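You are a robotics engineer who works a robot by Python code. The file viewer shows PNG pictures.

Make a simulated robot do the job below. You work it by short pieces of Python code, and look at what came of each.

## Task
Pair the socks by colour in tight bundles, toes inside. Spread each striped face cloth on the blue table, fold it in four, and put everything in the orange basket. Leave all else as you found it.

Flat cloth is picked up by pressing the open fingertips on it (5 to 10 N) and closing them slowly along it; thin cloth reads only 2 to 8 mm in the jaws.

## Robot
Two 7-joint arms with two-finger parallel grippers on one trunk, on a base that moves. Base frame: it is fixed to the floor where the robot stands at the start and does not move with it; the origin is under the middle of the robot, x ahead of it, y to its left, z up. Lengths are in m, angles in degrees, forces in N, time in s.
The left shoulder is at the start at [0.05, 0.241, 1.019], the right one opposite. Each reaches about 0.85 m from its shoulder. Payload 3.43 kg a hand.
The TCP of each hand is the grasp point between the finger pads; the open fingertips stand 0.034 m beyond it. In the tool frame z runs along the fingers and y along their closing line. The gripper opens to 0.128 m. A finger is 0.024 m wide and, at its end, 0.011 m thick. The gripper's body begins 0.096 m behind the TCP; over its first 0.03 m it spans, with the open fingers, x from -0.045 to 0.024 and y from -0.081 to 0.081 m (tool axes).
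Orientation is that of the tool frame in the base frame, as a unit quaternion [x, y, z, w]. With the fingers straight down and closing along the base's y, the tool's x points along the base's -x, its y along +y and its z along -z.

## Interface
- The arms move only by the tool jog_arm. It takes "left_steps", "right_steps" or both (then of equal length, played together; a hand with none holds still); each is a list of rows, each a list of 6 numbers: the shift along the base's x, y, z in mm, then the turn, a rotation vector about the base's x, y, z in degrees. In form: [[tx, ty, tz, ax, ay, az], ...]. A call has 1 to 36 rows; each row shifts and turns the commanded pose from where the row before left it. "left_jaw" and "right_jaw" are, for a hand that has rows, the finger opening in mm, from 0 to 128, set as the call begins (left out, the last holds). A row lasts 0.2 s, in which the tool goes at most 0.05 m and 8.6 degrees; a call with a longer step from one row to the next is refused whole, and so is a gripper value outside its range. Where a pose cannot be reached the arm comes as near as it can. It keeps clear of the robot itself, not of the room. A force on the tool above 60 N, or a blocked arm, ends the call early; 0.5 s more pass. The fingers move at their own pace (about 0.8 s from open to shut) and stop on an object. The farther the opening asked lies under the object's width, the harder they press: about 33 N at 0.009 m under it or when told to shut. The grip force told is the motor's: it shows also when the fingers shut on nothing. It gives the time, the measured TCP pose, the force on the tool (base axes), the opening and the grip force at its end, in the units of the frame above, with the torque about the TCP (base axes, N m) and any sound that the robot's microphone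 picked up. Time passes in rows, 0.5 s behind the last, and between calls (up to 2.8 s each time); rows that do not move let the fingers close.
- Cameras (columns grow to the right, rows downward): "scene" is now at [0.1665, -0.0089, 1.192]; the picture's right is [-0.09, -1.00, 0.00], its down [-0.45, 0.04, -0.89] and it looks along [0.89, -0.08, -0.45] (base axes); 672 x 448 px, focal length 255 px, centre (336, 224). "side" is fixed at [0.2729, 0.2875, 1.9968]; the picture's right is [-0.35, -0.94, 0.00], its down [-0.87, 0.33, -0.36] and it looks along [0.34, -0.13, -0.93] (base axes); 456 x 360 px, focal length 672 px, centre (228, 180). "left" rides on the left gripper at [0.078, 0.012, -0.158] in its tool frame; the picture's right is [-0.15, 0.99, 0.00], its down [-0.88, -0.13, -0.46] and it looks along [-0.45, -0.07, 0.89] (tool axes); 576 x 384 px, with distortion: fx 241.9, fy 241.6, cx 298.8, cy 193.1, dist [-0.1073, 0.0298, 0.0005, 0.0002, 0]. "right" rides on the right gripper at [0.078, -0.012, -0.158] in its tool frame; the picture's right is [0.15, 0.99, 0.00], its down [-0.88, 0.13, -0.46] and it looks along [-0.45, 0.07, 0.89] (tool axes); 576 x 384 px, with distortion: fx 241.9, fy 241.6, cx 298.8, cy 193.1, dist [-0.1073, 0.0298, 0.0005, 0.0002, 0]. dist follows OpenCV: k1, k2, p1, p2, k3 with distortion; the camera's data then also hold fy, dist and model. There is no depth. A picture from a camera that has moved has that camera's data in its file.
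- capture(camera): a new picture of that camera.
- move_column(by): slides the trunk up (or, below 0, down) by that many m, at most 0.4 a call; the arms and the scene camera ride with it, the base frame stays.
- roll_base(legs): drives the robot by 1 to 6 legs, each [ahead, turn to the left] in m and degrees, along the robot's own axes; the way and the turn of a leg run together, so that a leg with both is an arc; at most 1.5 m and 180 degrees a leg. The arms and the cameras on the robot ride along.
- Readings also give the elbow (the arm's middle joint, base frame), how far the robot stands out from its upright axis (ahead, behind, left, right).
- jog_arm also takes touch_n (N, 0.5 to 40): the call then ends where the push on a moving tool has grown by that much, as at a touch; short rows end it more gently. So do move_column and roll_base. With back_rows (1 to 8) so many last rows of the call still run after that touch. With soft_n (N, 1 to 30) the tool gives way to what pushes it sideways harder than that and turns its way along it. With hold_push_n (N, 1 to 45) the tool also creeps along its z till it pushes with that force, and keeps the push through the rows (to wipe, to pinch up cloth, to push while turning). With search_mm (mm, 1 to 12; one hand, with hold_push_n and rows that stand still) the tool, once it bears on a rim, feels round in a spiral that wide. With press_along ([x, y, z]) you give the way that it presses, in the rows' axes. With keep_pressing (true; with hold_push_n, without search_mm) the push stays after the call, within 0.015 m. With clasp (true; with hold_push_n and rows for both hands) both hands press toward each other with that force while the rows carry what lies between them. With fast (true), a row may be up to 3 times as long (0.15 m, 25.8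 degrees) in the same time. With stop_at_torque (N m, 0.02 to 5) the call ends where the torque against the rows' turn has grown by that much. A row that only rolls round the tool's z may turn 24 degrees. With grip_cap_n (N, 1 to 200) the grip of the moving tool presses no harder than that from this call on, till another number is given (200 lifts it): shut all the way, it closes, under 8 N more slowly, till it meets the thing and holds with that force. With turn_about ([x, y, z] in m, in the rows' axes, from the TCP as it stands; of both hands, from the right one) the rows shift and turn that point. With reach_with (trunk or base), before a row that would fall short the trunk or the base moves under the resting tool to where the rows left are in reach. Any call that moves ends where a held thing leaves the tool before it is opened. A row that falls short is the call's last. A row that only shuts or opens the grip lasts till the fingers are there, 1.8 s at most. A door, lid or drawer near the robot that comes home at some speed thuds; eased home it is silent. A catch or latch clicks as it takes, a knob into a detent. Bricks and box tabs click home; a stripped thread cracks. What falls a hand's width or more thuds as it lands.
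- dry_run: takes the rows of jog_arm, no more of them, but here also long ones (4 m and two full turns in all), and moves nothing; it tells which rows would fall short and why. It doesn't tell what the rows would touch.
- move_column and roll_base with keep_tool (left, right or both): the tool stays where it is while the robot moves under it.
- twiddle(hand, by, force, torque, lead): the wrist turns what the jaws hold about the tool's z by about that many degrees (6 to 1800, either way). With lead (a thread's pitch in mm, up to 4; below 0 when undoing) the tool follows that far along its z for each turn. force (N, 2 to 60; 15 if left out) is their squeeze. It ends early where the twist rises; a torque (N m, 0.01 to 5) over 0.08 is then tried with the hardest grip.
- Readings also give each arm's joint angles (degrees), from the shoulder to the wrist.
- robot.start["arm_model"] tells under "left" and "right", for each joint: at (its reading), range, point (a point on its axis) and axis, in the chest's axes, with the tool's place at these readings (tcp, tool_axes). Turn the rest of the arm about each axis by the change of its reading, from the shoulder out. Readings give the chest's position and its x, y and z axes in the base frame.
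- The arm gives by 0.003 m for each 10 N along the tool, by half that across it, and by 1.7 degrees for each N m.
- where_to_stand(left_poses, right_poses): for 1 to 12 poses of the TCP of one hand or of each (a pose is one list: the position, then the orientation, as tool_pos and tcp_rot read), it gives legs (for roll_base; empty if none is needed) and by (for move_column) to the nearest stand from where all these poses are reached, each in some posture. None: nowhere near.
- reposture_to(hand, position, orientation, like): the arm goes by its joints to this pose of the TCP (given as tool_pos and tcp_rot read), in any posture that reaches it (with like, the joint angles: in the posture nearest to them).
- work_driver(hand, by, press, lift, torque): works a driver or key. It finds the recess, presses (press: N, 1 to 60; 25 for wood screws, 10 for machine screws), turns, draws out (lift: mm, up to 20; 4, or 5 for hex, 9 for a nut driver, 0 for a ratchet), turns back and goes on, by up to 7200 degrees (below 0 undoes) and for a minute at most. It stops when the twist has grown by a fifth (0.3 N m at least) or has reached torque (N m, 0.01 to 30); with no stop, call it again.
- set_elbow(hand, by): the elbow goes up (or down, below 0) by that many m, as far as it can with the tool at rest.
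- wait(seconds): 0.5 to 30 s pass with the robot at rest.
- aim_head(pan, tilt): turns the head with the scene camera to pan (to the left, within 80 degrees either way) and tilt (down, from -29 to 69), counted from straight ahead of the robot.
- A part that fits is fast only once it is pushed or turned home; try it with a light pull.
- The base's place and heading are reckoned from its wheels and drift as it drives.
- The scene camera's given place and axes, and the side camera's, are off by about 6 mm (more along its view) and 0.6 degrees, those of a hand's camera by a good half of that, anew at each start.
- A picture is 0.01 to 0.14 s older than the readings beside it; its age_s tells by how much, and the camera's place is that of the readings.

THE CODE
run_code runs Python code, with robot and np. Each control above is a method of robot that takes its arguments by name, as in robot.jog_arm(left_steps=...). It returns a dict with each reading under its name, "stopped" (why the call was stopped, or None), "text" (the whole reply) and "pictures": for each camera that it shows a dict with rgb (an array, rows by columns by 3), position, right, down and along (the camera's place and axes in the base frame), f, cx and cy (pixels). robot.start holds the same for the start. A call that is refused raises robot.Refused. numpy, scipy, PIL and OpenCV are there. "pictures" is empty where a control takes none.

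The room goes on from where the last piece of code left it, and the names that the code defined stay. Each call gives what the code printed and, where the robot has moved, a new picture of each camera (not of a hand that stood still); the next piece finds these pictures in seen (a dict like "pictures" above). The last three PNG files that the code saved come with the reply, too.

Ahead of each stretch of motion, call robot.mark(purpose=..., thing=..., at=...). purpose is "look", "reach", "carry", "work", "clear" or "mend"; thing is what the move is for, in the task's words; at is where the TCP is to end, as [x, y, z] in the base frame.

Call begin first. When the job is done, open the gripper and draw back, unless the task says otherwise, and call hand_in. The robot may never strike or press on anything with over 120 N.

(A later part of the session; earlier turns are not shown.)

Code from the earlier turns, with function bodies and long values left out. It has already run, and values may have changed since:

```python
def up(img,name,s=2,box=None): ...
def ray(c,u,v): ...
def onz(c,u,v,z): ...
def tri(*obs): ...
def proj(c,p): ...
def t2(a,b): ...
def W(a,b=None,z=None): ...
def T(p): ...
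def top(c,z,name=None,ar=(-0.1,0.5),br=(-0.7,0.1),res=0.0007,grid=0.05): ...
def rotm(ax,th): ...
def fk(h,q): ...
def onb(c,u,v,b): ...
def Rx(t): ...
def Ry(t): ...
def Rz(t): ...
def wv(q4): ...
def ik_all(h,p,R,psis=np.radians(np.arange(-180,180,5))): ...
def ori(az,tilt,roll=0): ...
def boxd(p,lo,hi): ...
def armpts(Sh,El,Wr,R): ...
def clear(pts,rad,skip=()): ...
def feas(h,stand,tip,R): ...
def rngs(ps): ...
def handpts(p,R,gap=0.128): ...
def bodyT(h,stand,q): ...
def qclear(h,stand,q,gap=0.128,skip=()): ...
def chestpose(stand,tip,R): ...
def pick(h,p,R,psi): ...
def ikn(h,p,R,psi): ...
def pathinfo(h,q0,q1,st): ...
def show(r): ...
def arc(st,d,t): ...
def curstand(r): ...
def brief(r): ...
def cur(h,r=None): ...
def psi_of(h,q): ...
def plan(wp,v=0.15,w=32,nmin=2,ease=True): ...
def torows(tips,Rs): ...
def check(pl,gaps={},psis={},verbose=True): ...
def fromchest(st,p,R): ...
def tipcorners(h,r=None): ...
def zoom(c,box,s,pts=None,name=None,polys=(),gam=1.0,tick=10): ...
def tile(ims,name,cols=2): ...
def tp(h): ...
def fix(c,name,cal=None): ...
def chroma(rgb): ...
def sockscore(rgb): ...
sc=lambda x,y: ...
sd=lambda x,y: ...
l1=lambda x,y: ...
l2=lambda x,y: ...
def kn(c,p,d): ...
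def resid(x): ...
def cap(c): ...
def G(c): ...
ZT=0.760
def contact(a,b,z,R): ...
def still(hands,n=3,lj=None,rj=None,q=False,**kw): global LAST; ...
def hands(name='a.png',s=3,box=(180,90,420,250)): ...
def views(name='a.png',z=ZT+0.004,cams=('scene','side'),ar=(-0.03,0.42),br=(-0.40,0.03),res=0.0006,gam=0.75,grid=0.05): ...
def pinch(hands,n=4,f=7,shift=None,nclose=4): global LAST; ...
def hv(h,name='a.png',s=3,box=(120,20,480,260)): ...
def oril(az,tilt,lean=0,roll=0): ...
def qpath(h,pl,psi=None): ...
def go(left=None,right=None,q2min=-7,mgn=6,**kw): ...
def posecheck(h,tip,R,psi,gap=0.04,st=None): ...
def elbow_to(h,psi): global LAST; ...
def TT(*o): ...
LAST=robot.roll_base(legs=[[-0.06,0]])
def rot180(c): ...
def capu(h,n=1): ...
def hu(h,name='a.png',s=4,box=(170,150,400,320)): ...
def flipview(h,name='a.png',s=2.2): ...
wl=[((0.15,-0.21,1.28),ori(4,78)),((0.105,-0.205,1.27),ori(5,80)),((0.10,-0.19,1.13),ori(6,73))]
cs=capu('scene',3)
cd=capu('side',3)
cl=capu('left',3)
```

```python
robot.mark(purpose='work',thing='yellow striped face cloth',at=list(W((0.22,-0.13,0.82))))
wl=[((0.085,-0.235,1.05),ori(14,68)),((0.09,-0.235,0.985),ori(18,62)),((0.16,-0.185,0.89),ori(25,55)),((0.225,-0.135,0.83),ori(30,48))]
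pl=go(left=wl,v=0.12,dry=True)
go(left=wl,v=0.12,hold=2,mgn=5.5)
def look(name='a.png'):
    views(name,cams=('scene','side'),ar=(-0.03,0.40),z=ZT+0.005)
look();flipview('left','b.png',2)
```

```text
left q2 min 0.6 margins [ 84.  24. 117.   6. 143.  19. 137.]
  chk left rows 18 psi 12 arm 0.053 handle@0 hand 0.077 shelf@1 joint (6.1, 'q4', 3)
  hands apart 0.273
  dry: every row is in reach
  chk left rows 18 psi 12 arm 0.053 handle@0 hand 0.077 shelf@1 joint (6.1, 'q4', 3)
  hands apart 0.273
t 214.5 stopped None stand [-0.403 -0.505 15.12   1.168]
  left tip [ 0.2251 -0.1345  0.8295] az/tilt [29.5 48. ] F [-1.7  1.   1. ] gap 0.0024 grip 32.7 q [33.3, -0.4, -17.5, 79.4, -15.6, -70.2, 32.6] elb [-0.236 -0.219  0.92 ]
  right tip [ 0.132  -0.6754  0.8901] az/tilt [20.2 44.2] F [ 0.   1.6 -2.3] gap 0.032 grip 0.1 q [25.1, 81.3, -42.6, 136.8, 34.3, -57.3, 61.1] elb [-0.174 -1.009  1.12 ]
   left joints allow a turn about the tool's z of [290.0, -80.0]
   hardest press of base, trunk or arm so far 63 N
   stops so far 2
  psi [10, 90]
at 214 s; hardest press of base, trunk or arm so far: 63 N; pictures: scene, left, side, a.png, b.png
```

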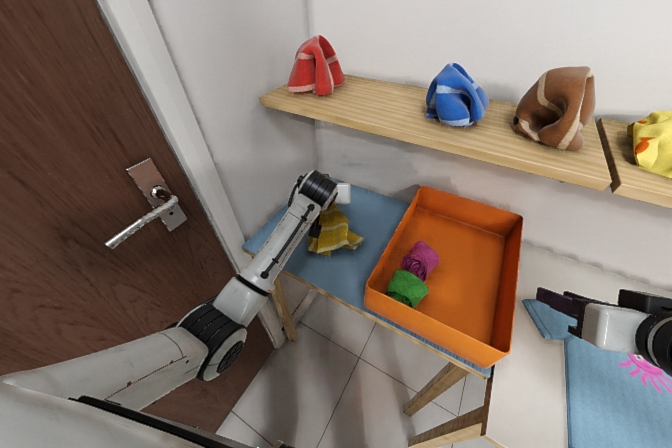

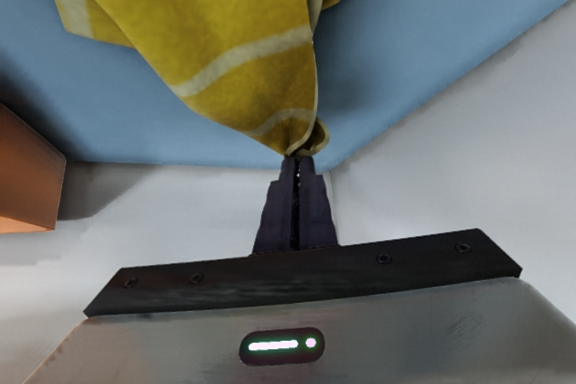

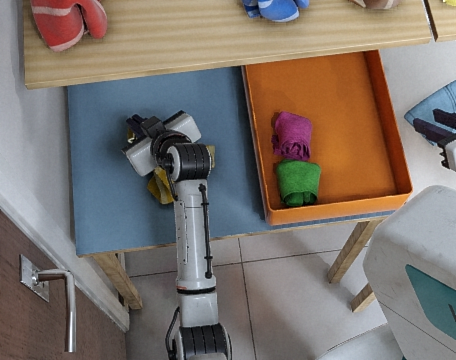

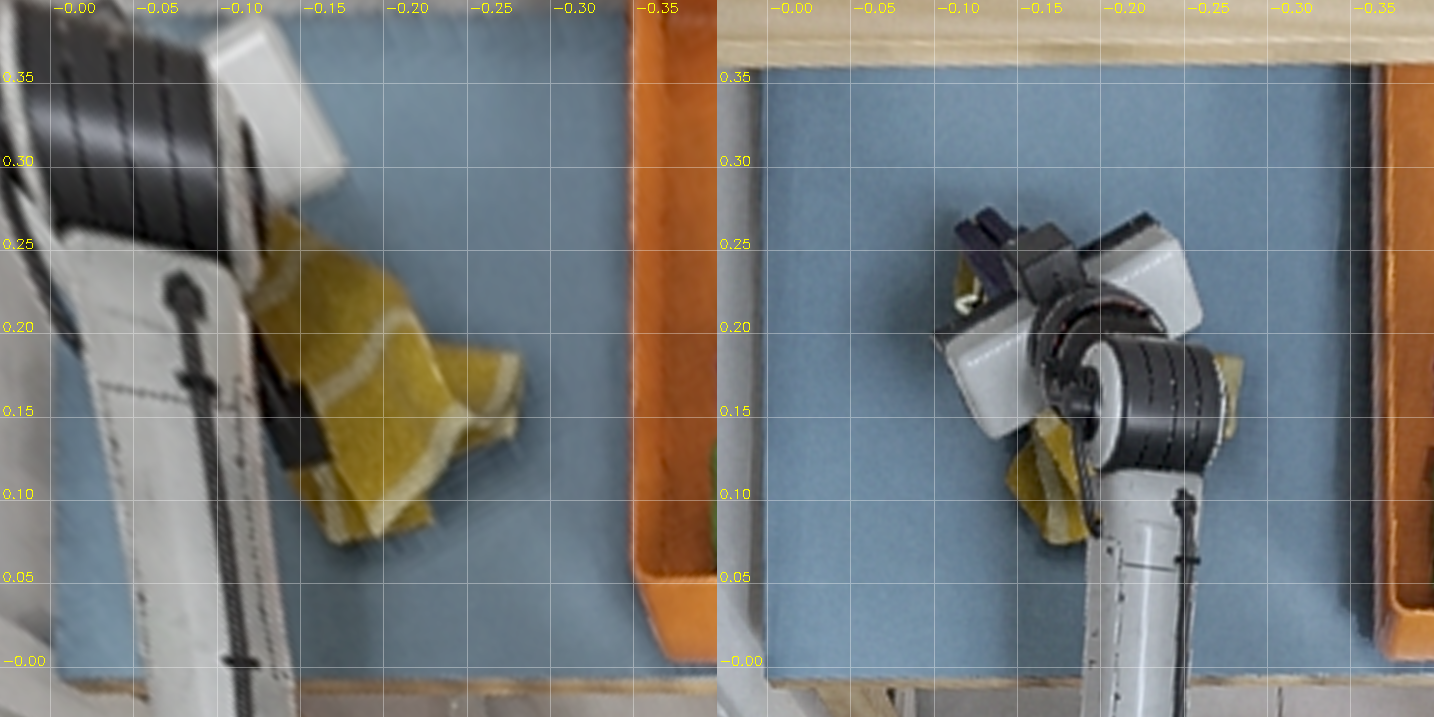

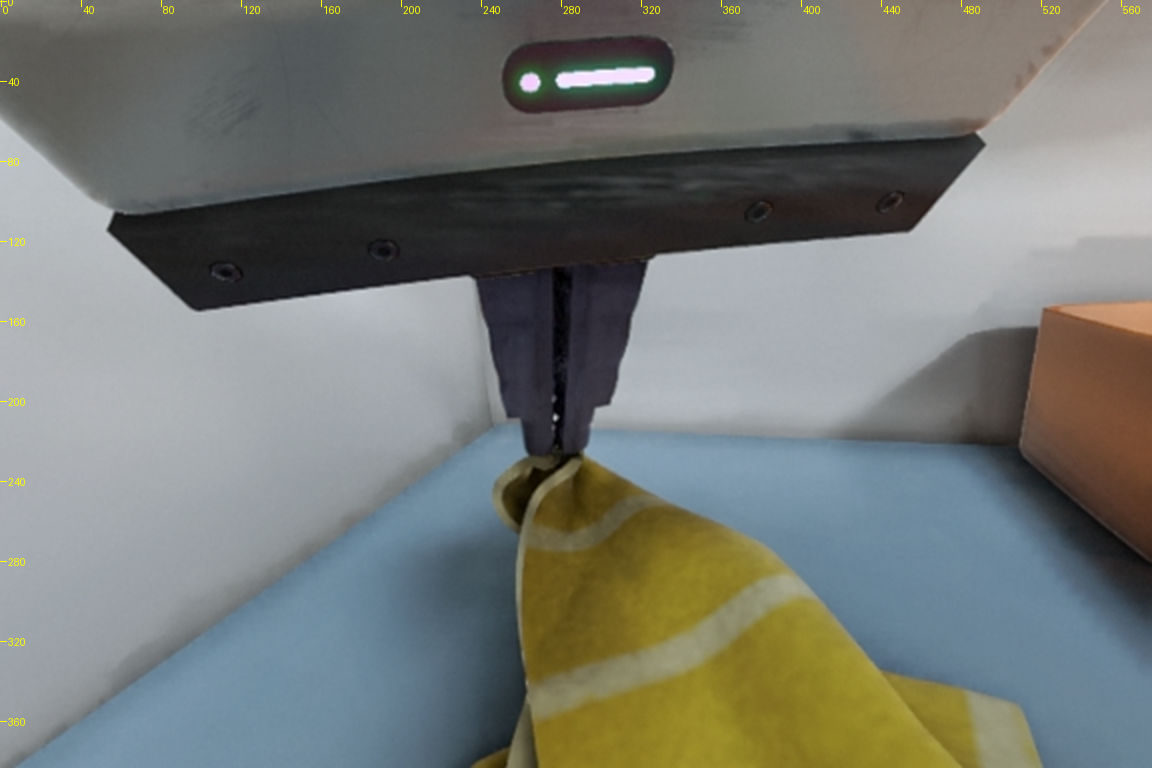

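```python
R=ori(28,42)
go(left=[((0.245,-0.12,0.80),ori(29,44)),((0.255,-0.112,0.782),R)],v=0.1,hold=1,quiet=True)
robot.mark(purpose='clear',thing='yellow striped face cloth',at=list(W((0.0,-0.13,0.88))))
still(['left'],2,lj=36,q=True)
wl=[((0.25,-0.112,0.82),ori(26,42)),((0.16,-0.11,0.88),ori(20,50)),((0.04,-0.12,0.88),ori(14,58))]
go(left=wl,v=0.16,hold=1)
look();zoom(capu('left'),(100,120,500,384),3,gam=.7,tick=20,name='b.png')
```

```text
chk left rows 10 psi 10 arm 0.049 shelf@2 hand 0.015 handle@10 joint (13.0, 'q4', 10)
  hands apart 0.377
t 223.9 stopped None stand [-0.403 -0.505 15.12   1.168]
  left tip [ 0.0399 -0.1204  0.8798] az/tilt [13.7 57.6] F [-0.2  1.9  2.2] gap 0.0364 grip 0.0 q [-3.4, 19.5, -5.2, 131.0, 6.3, -68.1, 16.8] elb [-0.442 -0.161  0.875]
  right tip [ 0.132  -0.6757  0.8901] az/tilt [20.1 44.1] F [-0.   1.4 -3.1] gap 0.032 grip 0.1 q [25.1, 81.4, -42.6, 136.8, 34.4, -57.3, 61.1] elb [-0.175 -1.009  1.12 ]
   left joints allow a turn about the tool's z of [260.0, -50.0]
   hardest press of base, trunk or arm so far 63 N
   stops so far 2
  psi [22, 90]
at 224 s; hardest press of base, trunk or arm so far: 63 N; pictures: scene, left, side, a.png, b.png
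```

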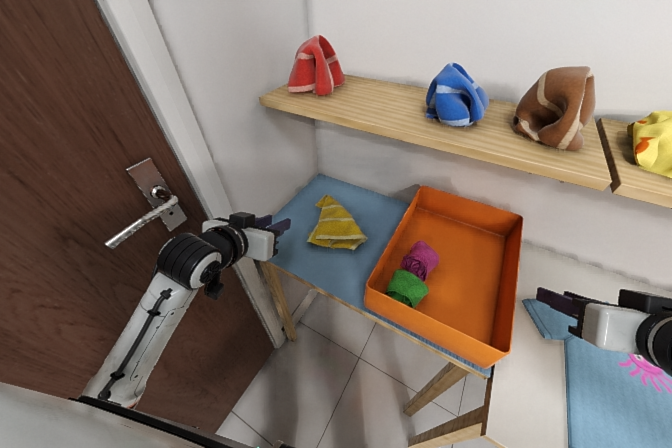

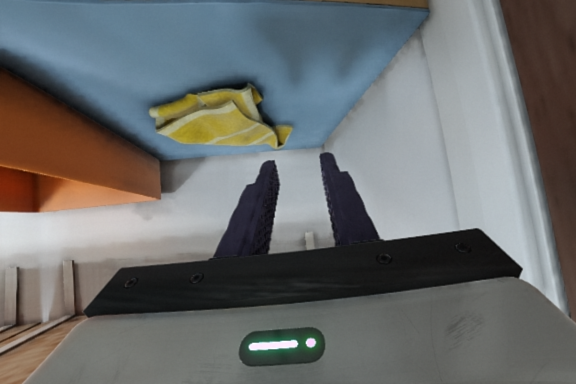

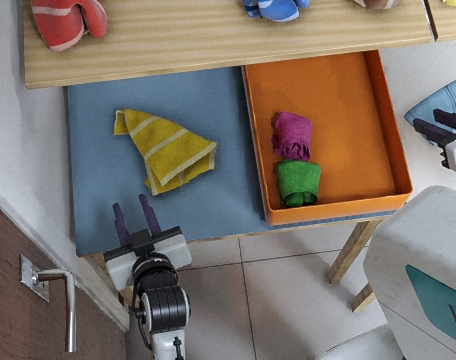

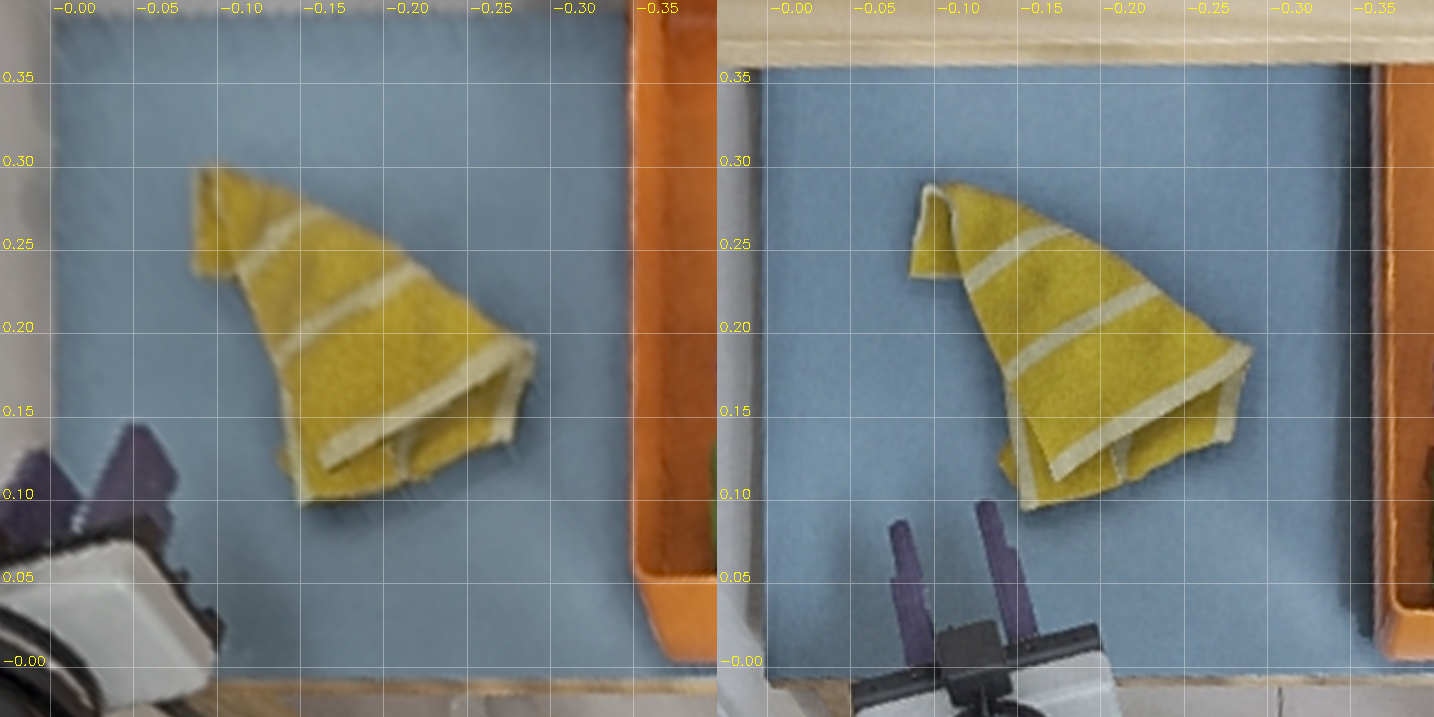

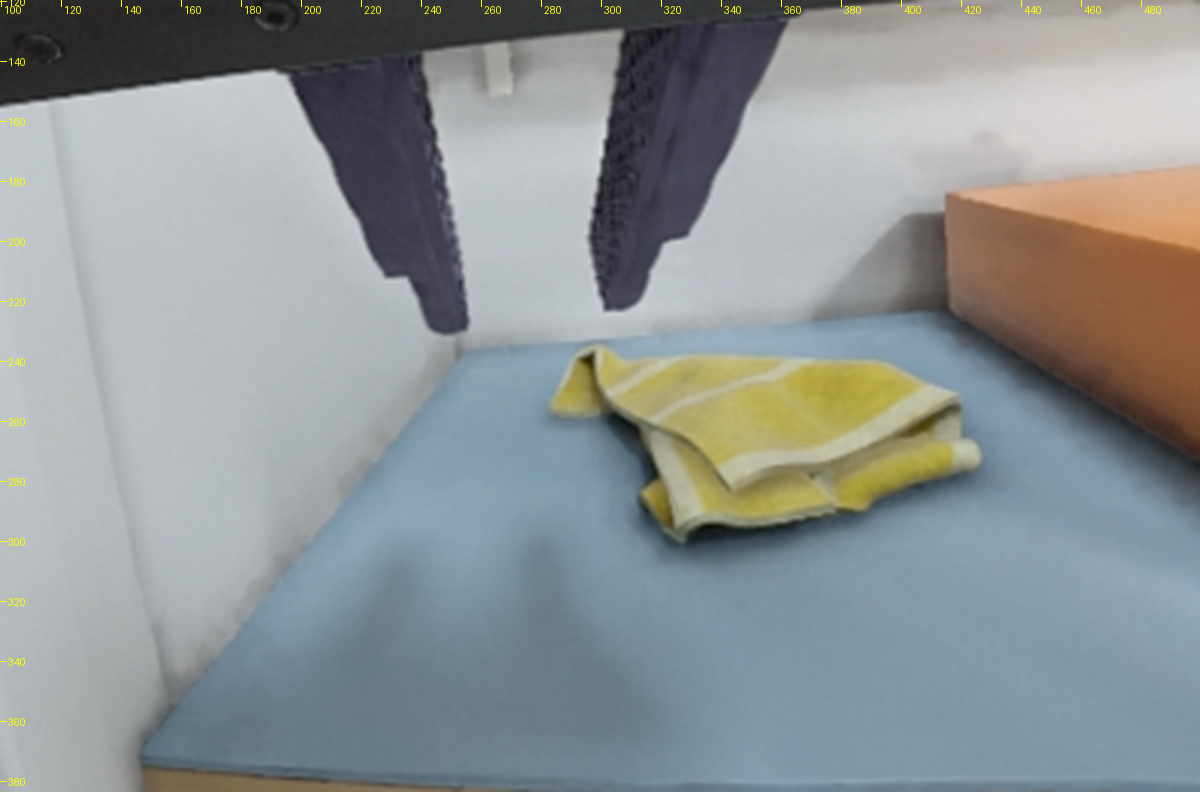

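```python
cs=capu('scene',3);cd=capu('side',3);cl=capu('left',3)
tile([zoom(cd,(105,100,225,205),7,gam=.8),zoom(cs,(298,186,378,258),10,gam=.7),zoom(cl,(275,228,435,308),5.3,gam=.8)],'a.png',cols=2)
```

```text
at 224 s; hardest press of base, trunk or arm so far: 63 N; pictures: a.png
```

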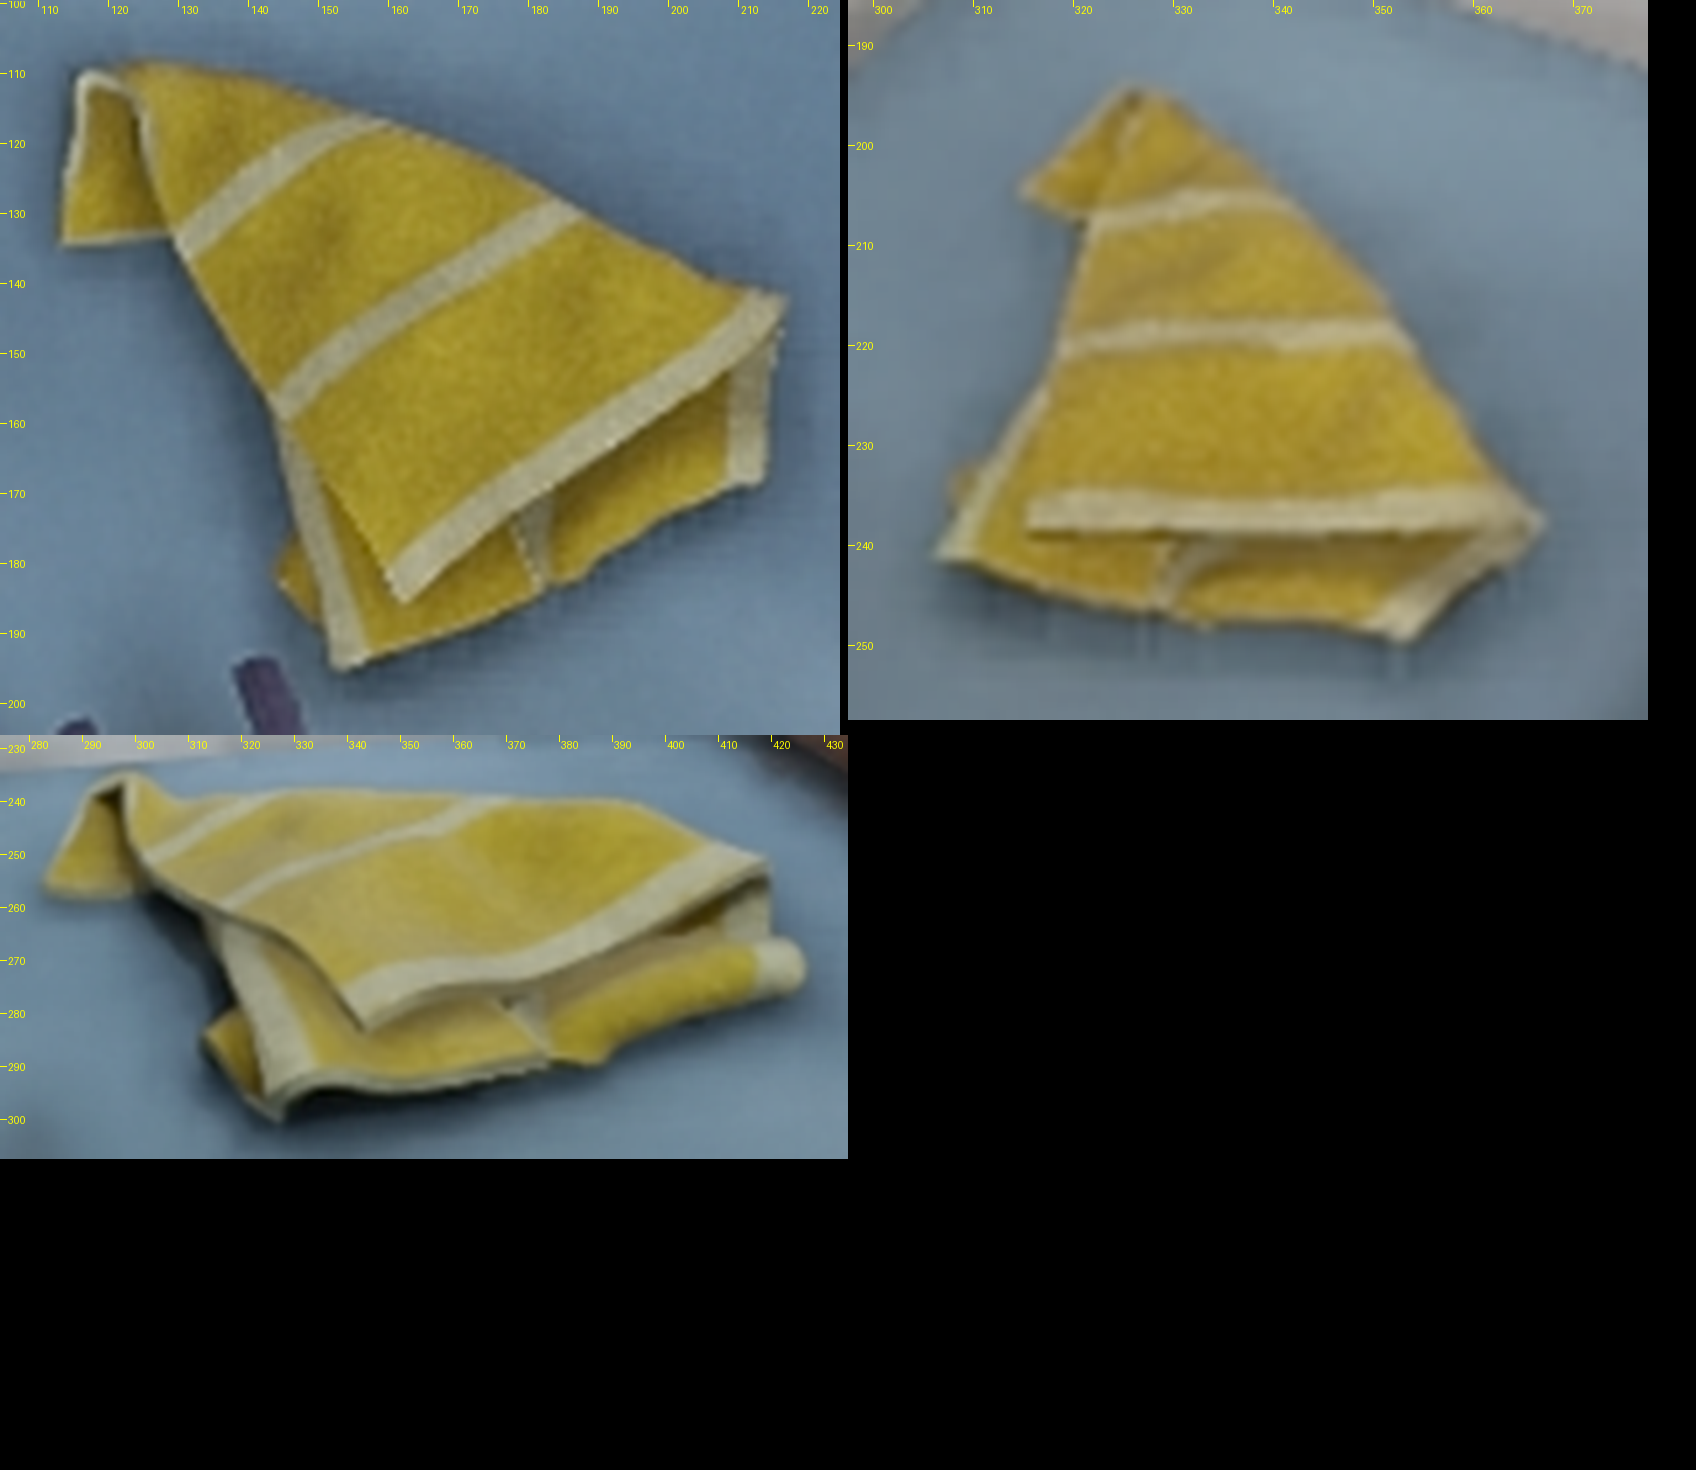

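```python
for nm,a,b,c in[('B',(161.8,185.3),(315.3,238.4),(343.3,283.3)),('A',(113,134.5),(314.3,204.5),(282.5,256)),('D',(182,183),(329,246.2),(378,289)),('stripe4end',(153.5,194.7),(306.3,241),(325,296)),('base',(143.6,182.5),(307.5,234),(312.5,284.5)),('s2',(144.5,158.5),(318.5,220.5),(315.5,260.3)),('s3',(130.3,135.3),(322,207.8),(302.3,251.3)),('rightfold',(216.5,142.5),(367,237.5),(419,252)),('Cfold',(212.5,168),(353,249),(425,272)),('apex',(118,110.5),(326,194.5),(297.5,236))]:
    print(nm,TT((cd,*a),(cs,*b),(cl,*c)))
```

```text
B (array([ 0.1065, -0.1744,  0.7806]), [0.0007, 0.0012, 0.0018])
A (array([ 0.2336, -0.086 ,  0.7677]), [0.001, 0.0004, 0.0008])
D (array([ 0.1112, -0.2141,  0.7678]), [0.0012, 0.0003, 0.001])
stripe4end (array([ 0.0915, -0.1546,  0.774 ]), [0.001, 0.0009, 0.0006])
base (array([ 0.1187, -0.1396,  0.7722]), [0.0016, 0.0022, 0.0012])
s2 (array([ 0.1663, -0.1453,  0.7844]), [0.0007, 0.0009, 0.0007])
s3 (array([ 0.2228, -0.1217,  0.7781]), [0.0012, 0.0008, 0.0007])
rightfold (array([ 0.1853, -0.2914,  0.777 ]), [0.001, 0.002, 0.0014])
Cfold (array([ 0.1325, -0.2766,  0.7733]), [0.0007, 0.0009, 0.0005])
apex (array([ 0.2745, -0.1064,  0.789 ]), [0.005, 0.0008, 0.0053])
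at 224 s; hardest press of base, trunk or arm so far: 63 N; pictures: none, as the robot has not moved
```

```python
R=ori(-14,25);g=(0.118,-0.178)
robot.mark(purpose='reach',thing='corner of the yellow face cloth',at=list(W((*g,0.81))))
go(left=[(contact(0.095,-0.16,0.84,ori(0,38)),ori(0,38)),(contact(g[0]-.002,g[1],0.80,R),R),(contact(*g,0.777,R),R)],lj=34,v=0.12,hold=1)
hu('left','b.png')
robot.mark(purpose='work',thing='yellow striped face cloth',at=LAST['left_tool_pos'])
still(['left'],5,lj=0)
t,R=cur('left')
go(left=[(t+[0.012,-0.008,0.04],R)],v=0.08,hold=1)
hu('left',box=(140,150,440,384),s=3.5)
```

```text
chk left rows 9 psi 22 arm 0.024 handle@7 hand 0.014 handle@0 joint (13.0, 'q4', 0)
  hands apart 0.379
t 226.2 stopped None stand [-0.403 -0.506 15.12   1.168]
  left tip [ 0.127  -0.1805  0.781 ] az/tilt [-13.5  25. ] F [-0.   4.2  3.6] gap 0.0333 grip 0.7 q [32.9, 16.8, -21.2, 87.4, 30.3, -87.6, -7.3] elb [-0.268 -0.134  0.927]
  right tip [ 0.1319 -0.6755  0.8901] az/tilt [20.2 44.2] F [ 0.1  1.7 -3. ] gap 0.032 grip 0.0 q [25.1, 81.3, -42.6, 136.8, 34.4, -57.3, 61.1] elb [-0.175 -1.009  1.12 ]
   left joints allow a turn about the tool's z of [190.0, -160.0]
   hardest press of base, trunk or arm so far 63 N
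   stops so far 2
  psi [26, 90]
t 228.4 stopped None stand [-0.403 -0.506 15.12   1.168]
  left tip [ 0.127  -0.1802  0.7808] az/tilt [-13.2  25.1] F [1.6 4.3 2.8] gap 0.0044 grip 24.7 q [32.8, 16.8, -21.2, 87.5, 30.3, -87.5, -7.3] elb [-0.268 -0.134  0.927]
  right tip [ 0.1319 -0.6756  0.8901] az/tilt [20.2 44.2] F [ 0.1  1.6 -2.9] gap 0.032 grip 0.0 q [25.2, 81.3, -42.6, 136.8, 34.4, -57.3, 61.1] elb [-0.175 -1.009  1.12 ]
   left joints allow a turn about the tool's z of [190.0, -160.0]
   hardest press of base, trunk or arm so far 63 N
   stops so far 2
  chk left rows 4 psi 26 arm 0.012 handle@4 hand 0.085 shelf@4 joint (22.7, 'q6', 4)
  hands apart 0.372
t 229.7 stopped None stand [-0.403 -0.505 15.12   1.168]
  left tip [ 0.1391 -0.1878  0.8213] az/tilt [-13.2  25.1] F [-0.5  2.2 -0.2] gap 0.0044 grip 25.4 q [37.9, 15.5, -21.5, 87.8, 30.7, -92.7, -5.6] elb [-0.245 -0.135  0.942]
  right tip [ 0.1319 -0.6755  0.8901] az/tilt [20.2 44.2] F [ 0.1  1.7 -2.9] gap 0.032 grip 0.1 q [25.2, 81.3, -42.6, 136.8, 34.4, -57.3, 61.1] elb [-0.174 -1.009  1.12 ]
   left joints allow a turn about the tool's z of [190.0, -160.0]
   hardest press of base, trunk or arm so far 63 N
   stops so far 2
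  psi [26, 89]
at 230 s; hardest press of base, trunk or arm so far: 63 N; pictures: scene, left, side, b.png, a.png
```

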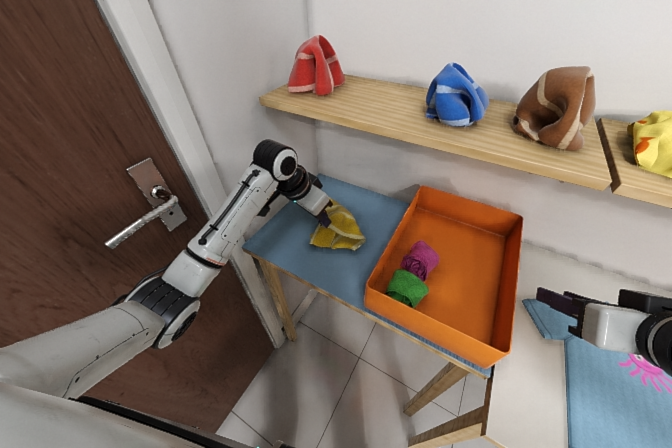

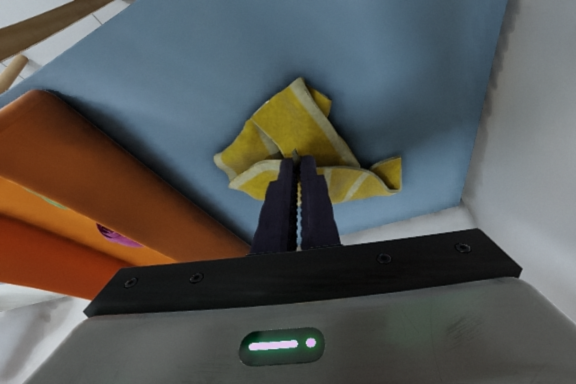

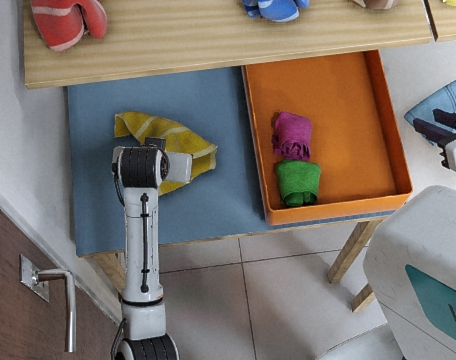

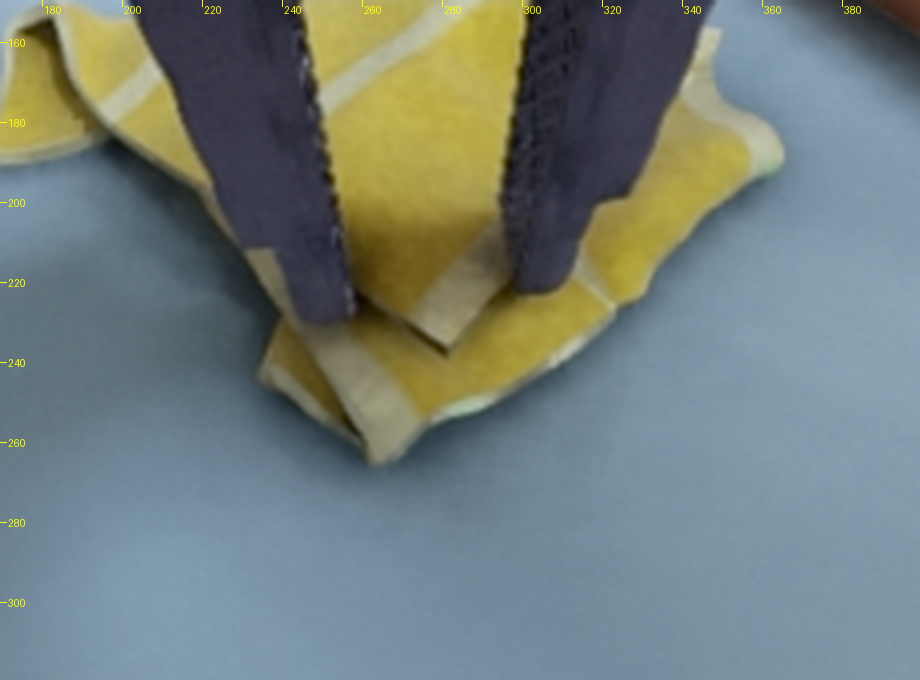

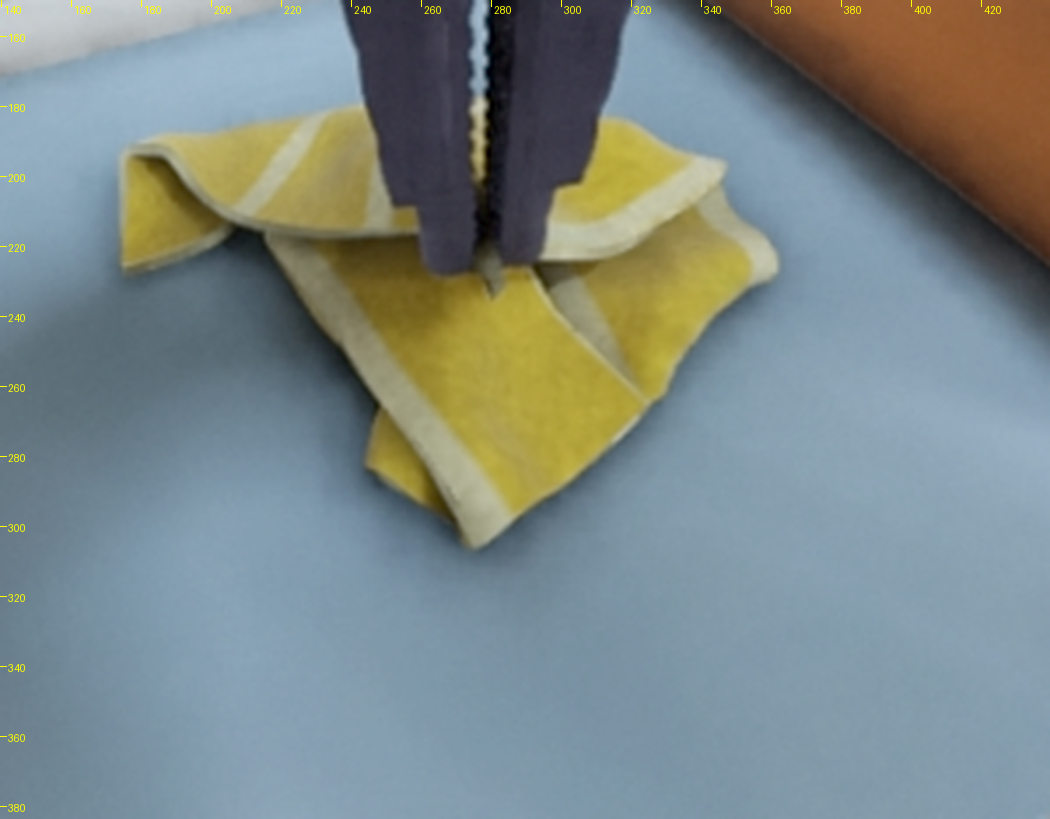

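```python
import inspect,time
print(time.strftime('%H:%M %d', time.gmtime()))
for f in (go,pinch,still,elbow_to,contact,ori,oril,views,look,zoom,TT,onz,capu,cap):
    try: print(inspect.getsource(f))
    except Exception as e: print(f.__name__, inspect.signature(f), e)
print(cur('left')[0],cur('right')[0])
look('y0')
```

```text
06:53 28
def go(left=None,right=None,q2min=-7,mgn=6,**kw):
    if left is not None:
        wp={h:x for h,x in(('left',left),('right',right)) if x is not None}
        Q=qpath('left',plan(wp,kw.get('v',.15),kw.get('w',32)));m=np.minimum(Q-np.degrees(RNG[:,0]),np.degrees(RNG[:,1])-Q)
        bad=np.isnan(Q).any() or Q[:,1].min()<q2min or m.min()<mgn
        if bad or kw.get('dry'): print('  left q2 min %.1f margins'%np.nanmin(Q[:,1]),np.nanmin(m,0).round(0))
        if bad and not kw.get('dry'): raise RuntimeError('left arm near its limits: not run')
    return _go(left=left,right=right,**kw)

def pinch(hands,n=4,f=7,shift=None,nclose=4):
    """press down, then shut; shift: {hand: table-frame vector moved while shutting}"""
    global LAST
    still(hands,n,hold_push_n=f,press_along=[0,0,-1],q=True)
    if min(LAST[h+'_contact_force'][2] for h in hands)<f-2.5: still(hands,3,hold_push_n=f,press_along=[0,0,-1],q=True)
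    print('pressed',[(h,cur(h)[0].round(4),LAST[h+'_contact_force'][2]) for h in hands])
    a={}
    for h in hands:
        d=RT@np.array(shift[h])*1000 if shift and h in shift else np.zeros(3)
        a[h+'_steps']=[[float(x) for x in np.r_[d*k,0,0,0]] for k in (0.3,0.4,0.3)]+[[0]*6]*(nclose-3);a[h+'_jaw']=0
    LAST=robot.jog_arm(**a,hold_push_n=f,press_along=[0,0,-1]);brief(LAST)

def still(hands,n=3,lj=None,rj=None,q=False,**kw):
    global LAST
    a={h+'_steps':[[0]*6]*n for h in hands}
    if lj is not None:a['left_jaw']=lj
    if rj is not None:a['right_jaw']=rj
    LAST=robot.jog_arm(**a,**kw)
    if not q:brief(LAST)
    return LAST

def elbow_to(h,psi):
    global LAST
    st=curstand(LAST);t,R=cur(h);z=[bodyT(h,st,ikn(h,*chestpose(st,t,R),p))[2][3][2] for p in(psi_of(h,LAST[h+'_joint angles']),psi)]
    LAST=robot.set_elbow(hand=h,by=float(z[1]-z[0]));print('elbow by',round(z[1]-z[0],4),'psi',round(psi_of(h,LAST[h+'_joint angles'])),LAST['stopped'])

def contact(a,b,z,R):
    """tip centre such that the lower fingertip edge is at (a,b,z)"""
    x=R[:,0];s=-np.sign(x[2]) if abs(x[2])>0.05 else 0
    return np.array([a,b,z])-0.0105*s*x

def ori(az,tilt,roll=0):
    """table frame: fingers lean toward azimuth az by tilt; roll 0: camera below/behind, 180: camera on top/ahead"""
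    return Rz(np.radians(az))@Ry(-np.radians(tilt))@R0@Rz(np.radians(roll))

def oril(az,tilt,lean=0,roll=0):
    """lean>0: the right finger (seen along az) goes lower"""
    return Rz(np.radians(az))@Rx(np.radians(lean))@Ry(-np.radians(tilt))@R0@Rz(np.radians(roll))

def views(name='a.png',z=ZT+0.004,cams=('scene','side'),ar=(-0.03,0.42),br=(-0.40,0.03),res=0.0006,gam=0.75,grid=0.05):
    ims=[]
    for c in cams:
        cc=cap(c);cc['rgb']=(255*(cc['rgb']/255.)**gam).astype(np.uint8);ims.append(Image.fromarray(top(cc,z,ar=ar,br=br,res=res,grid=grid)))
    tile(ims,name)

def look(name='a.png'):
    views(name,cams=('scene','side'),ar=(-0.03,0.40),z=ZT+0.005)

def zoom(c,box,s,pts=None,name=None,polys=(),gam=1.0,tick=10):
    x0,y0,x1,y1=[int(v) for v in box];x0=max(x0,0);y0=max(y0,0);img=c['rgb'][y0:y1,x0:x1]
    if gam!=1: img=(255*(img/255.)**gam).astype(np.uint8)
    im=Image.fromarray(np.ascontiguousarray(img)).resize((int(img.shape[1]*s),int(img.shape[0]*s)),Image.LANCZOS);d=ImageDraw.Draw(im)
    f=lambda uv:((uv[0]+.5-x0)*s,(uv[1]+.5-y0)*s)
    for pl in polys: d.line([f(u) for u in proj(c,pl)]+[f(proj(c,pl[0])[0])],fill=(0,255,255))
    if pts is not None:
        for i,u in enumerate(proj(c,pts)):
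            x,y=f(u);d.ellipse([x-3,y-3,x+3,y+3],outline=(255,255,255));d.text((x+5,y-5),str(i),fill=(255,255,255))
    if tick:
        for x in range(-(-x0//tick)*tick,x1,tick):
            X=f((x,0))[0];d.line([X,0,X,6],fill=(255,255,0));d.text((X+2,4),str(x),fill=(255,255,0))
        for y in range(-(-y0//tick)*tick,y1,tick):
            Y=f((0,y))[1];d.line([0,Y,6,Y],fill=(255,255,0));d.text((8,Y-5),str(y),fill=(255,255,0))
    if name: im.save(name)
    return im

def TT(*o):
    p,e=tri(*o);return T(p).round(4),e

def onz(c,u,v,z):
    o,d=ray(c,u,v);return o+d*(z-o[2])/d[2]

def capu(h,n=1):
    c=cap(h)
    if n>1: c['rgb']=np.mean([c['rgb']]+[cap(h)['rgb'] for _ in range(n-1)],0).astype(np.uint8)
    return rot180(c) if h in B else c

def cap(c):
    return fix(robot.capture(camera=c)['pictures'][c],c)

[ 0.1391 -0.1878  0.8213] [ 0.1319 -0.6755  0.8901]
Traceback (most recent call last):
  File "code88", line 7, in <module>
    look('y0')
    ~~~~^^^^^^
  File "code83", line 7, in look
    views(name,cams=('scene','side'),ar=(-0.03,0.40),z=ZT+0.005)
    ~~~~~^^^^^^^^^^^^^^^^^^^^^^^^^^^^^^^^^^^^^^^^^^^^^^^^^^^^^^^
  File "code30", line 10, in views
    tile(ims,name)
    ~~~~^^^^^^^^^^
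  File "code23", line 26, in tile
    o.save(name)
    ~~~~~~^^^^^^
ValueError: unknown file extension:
at 230 s; hardest press of base, trunk or arm so far: 63 N; pictures: none, as the robot has not moved
```

```python
look('y0.png')
s=cap('scene');zoom(s,(0,0,672,448),2,name='s0.png',tick=50)
l=capu('left',3);zoom(l,(0,0,576,384),2,name='l0.png',tick=50)
```

```text
at 230 s; hardest press of base, trunk or arm so far: 63 N; pictures: y0.png, s0.png, l0.png
```

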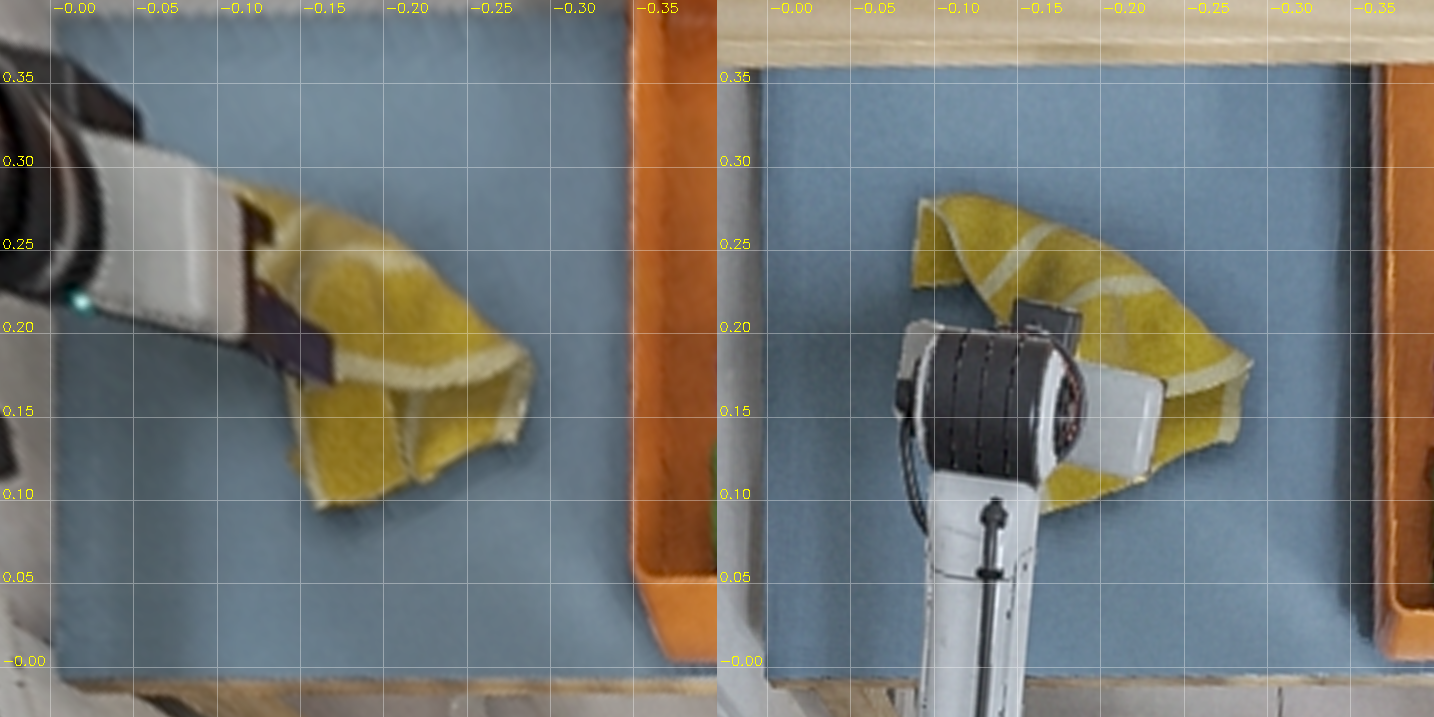

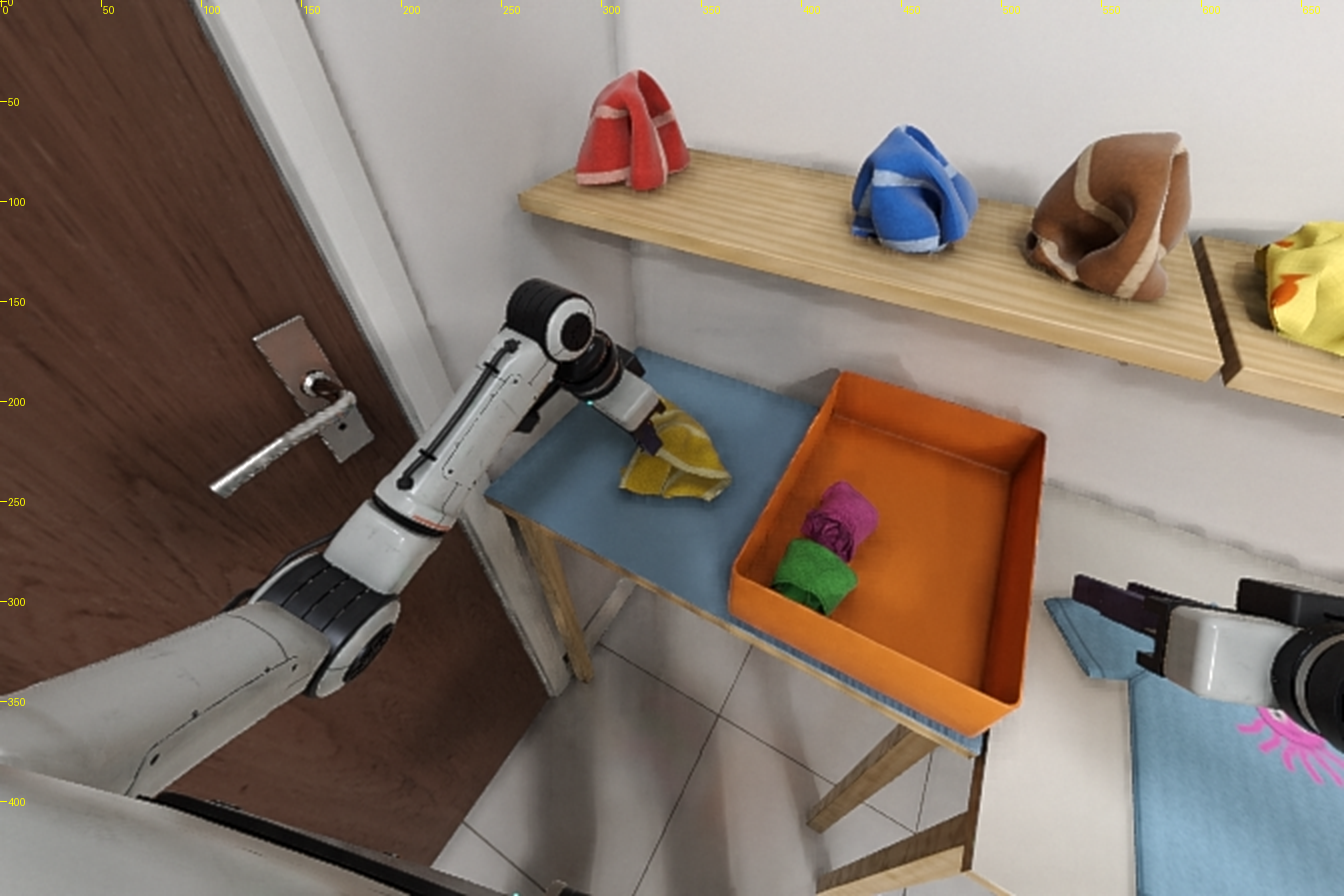

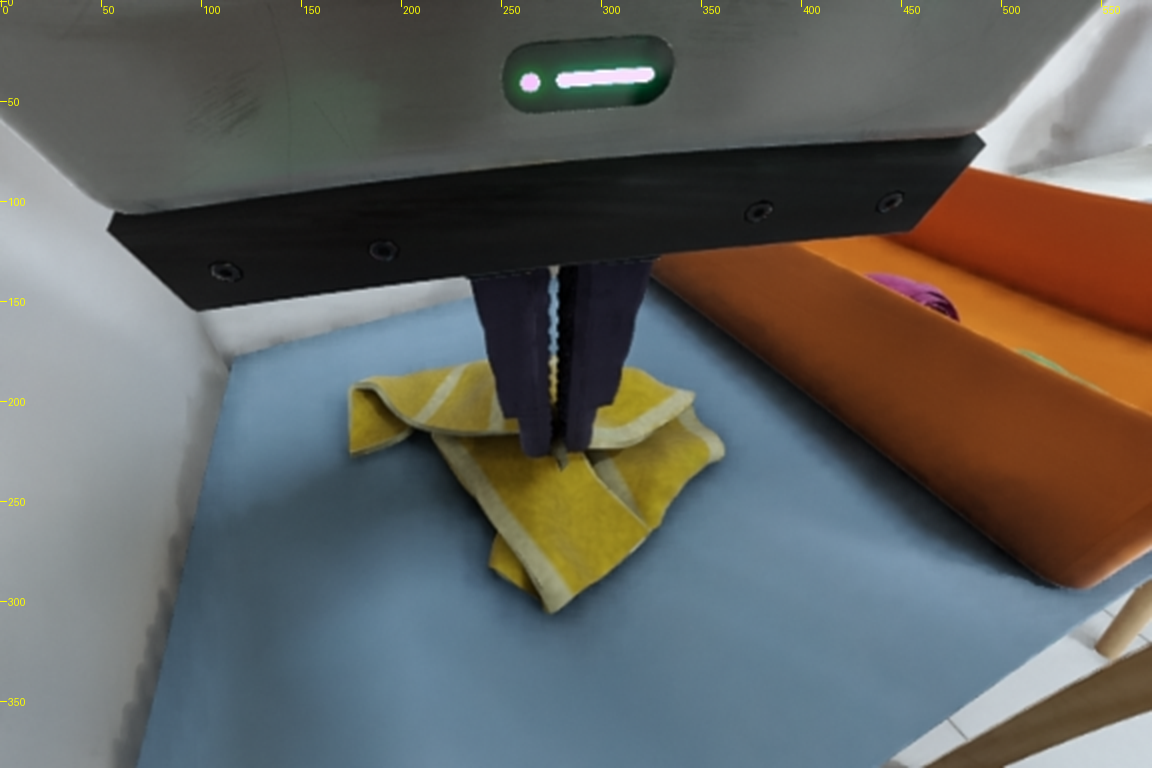

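```python
for az,tl in((-13,25),(0,28),(10,28),(10,35)):
    for psi in(5,12,20):
        print(az,tl,psi,posecheck('left',(0.225,-0.322,0.776),ori(az,tl),psi,gap=0.03))
print(posecheck('left',*cur('left'),26),posecheck('left',*cur('left'),15))
go(left=[((0.175,-0.235,0.86),ori(-5,30)),((0.215,-0.30,0.83),ori(3,30)),((0.225,-0.322,0.778),ori(5,28))],dry=True);
```

```text
-13 25 5 (array([ 45., -11., -18.,  58.,   8., -79.,  -6.]), (0.028, 'shelf'), (0.007, 'bL'))
-13 25 12 (array([ 46.,  -8., -24.,  58.,  13., -78.,  -3.]), (0.028, 'shelf'), (0.007, 'bL'))
-13 25 20 (array([ 48.,  -5., -31.,  58.,  19., -77.,   1.]), (0.028, 'shelf'), (0.007, 'bL'))
0 28 5 (array([ 41., -12., -21.,  63.,   0., -78.,  10.]), (0.044, 'shelf'), (0.005, 'bL'))
0 28 12 (array([ 43.,  -9., -26.,  63.,   5., -77.,  13.]), (0.044, 'shelf'), (0.005, 'bL'))
0 28 20 (array([ 45.,  -5., -33.,  63.,  11., -77.,  18.]), (0.044, 'shelf'), (0.005, 'bL'))
10 28 5 (array([ 42., -14., -22.,  61.,  -5., -78.,  22.]), (0.042, 'shelf'), (0.001, 'bL'))
10 28 12 (array([ 44., -11., -28.,  61.,  -0., -78.,  25.]), (0.042, 'shelf'), (0.001, 'bL'))
10 28 20 (array([ 46.,  -8., -35.,  61.,   6., -78.,  29.]), (0.042, 'shelf'), (0.001, 'bL'))
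10 35 5 (array([ 36., -13., -25.,  68.,  -9., -73.,  23.]), (0.046, 'bL'), (-0.003, 'bL'))
10 35 12 (array([ 38.,  -9., -30.,  68.,  -4., -74.,  28.]), (0.046, 'bL'), (-0.003, 'bL'))
10 35 20 (array([ 40.,  -5., -36.,  68.,   1., -74.,  32.]), (0.046, 'bL'), (-0.003, 'bL'))
(array([ 38.,  16., -22.,  88.,  31., -92.,  -5.]), (0.012, 'handle'), (0.084, 'shelf')) (array([ 36.,   9., -13.,  88.,  23., -96., -12.]), (0.043, 'handle'), (0.084, 'shelf'))
  left q2 min -4.3 margins [104.  19. 109.  55. 133.  22. 145.]
  chk left rows 9 psi 26 arm 0.013 handle@0 hand 0.016 bL@9 joint (18.7, 'q2', 9)
  hands apart 0.236
  dry: every row is in reach
at 230 s; hardest press of base, trunk or arm so far: 63 N; pictures: scene, side
```

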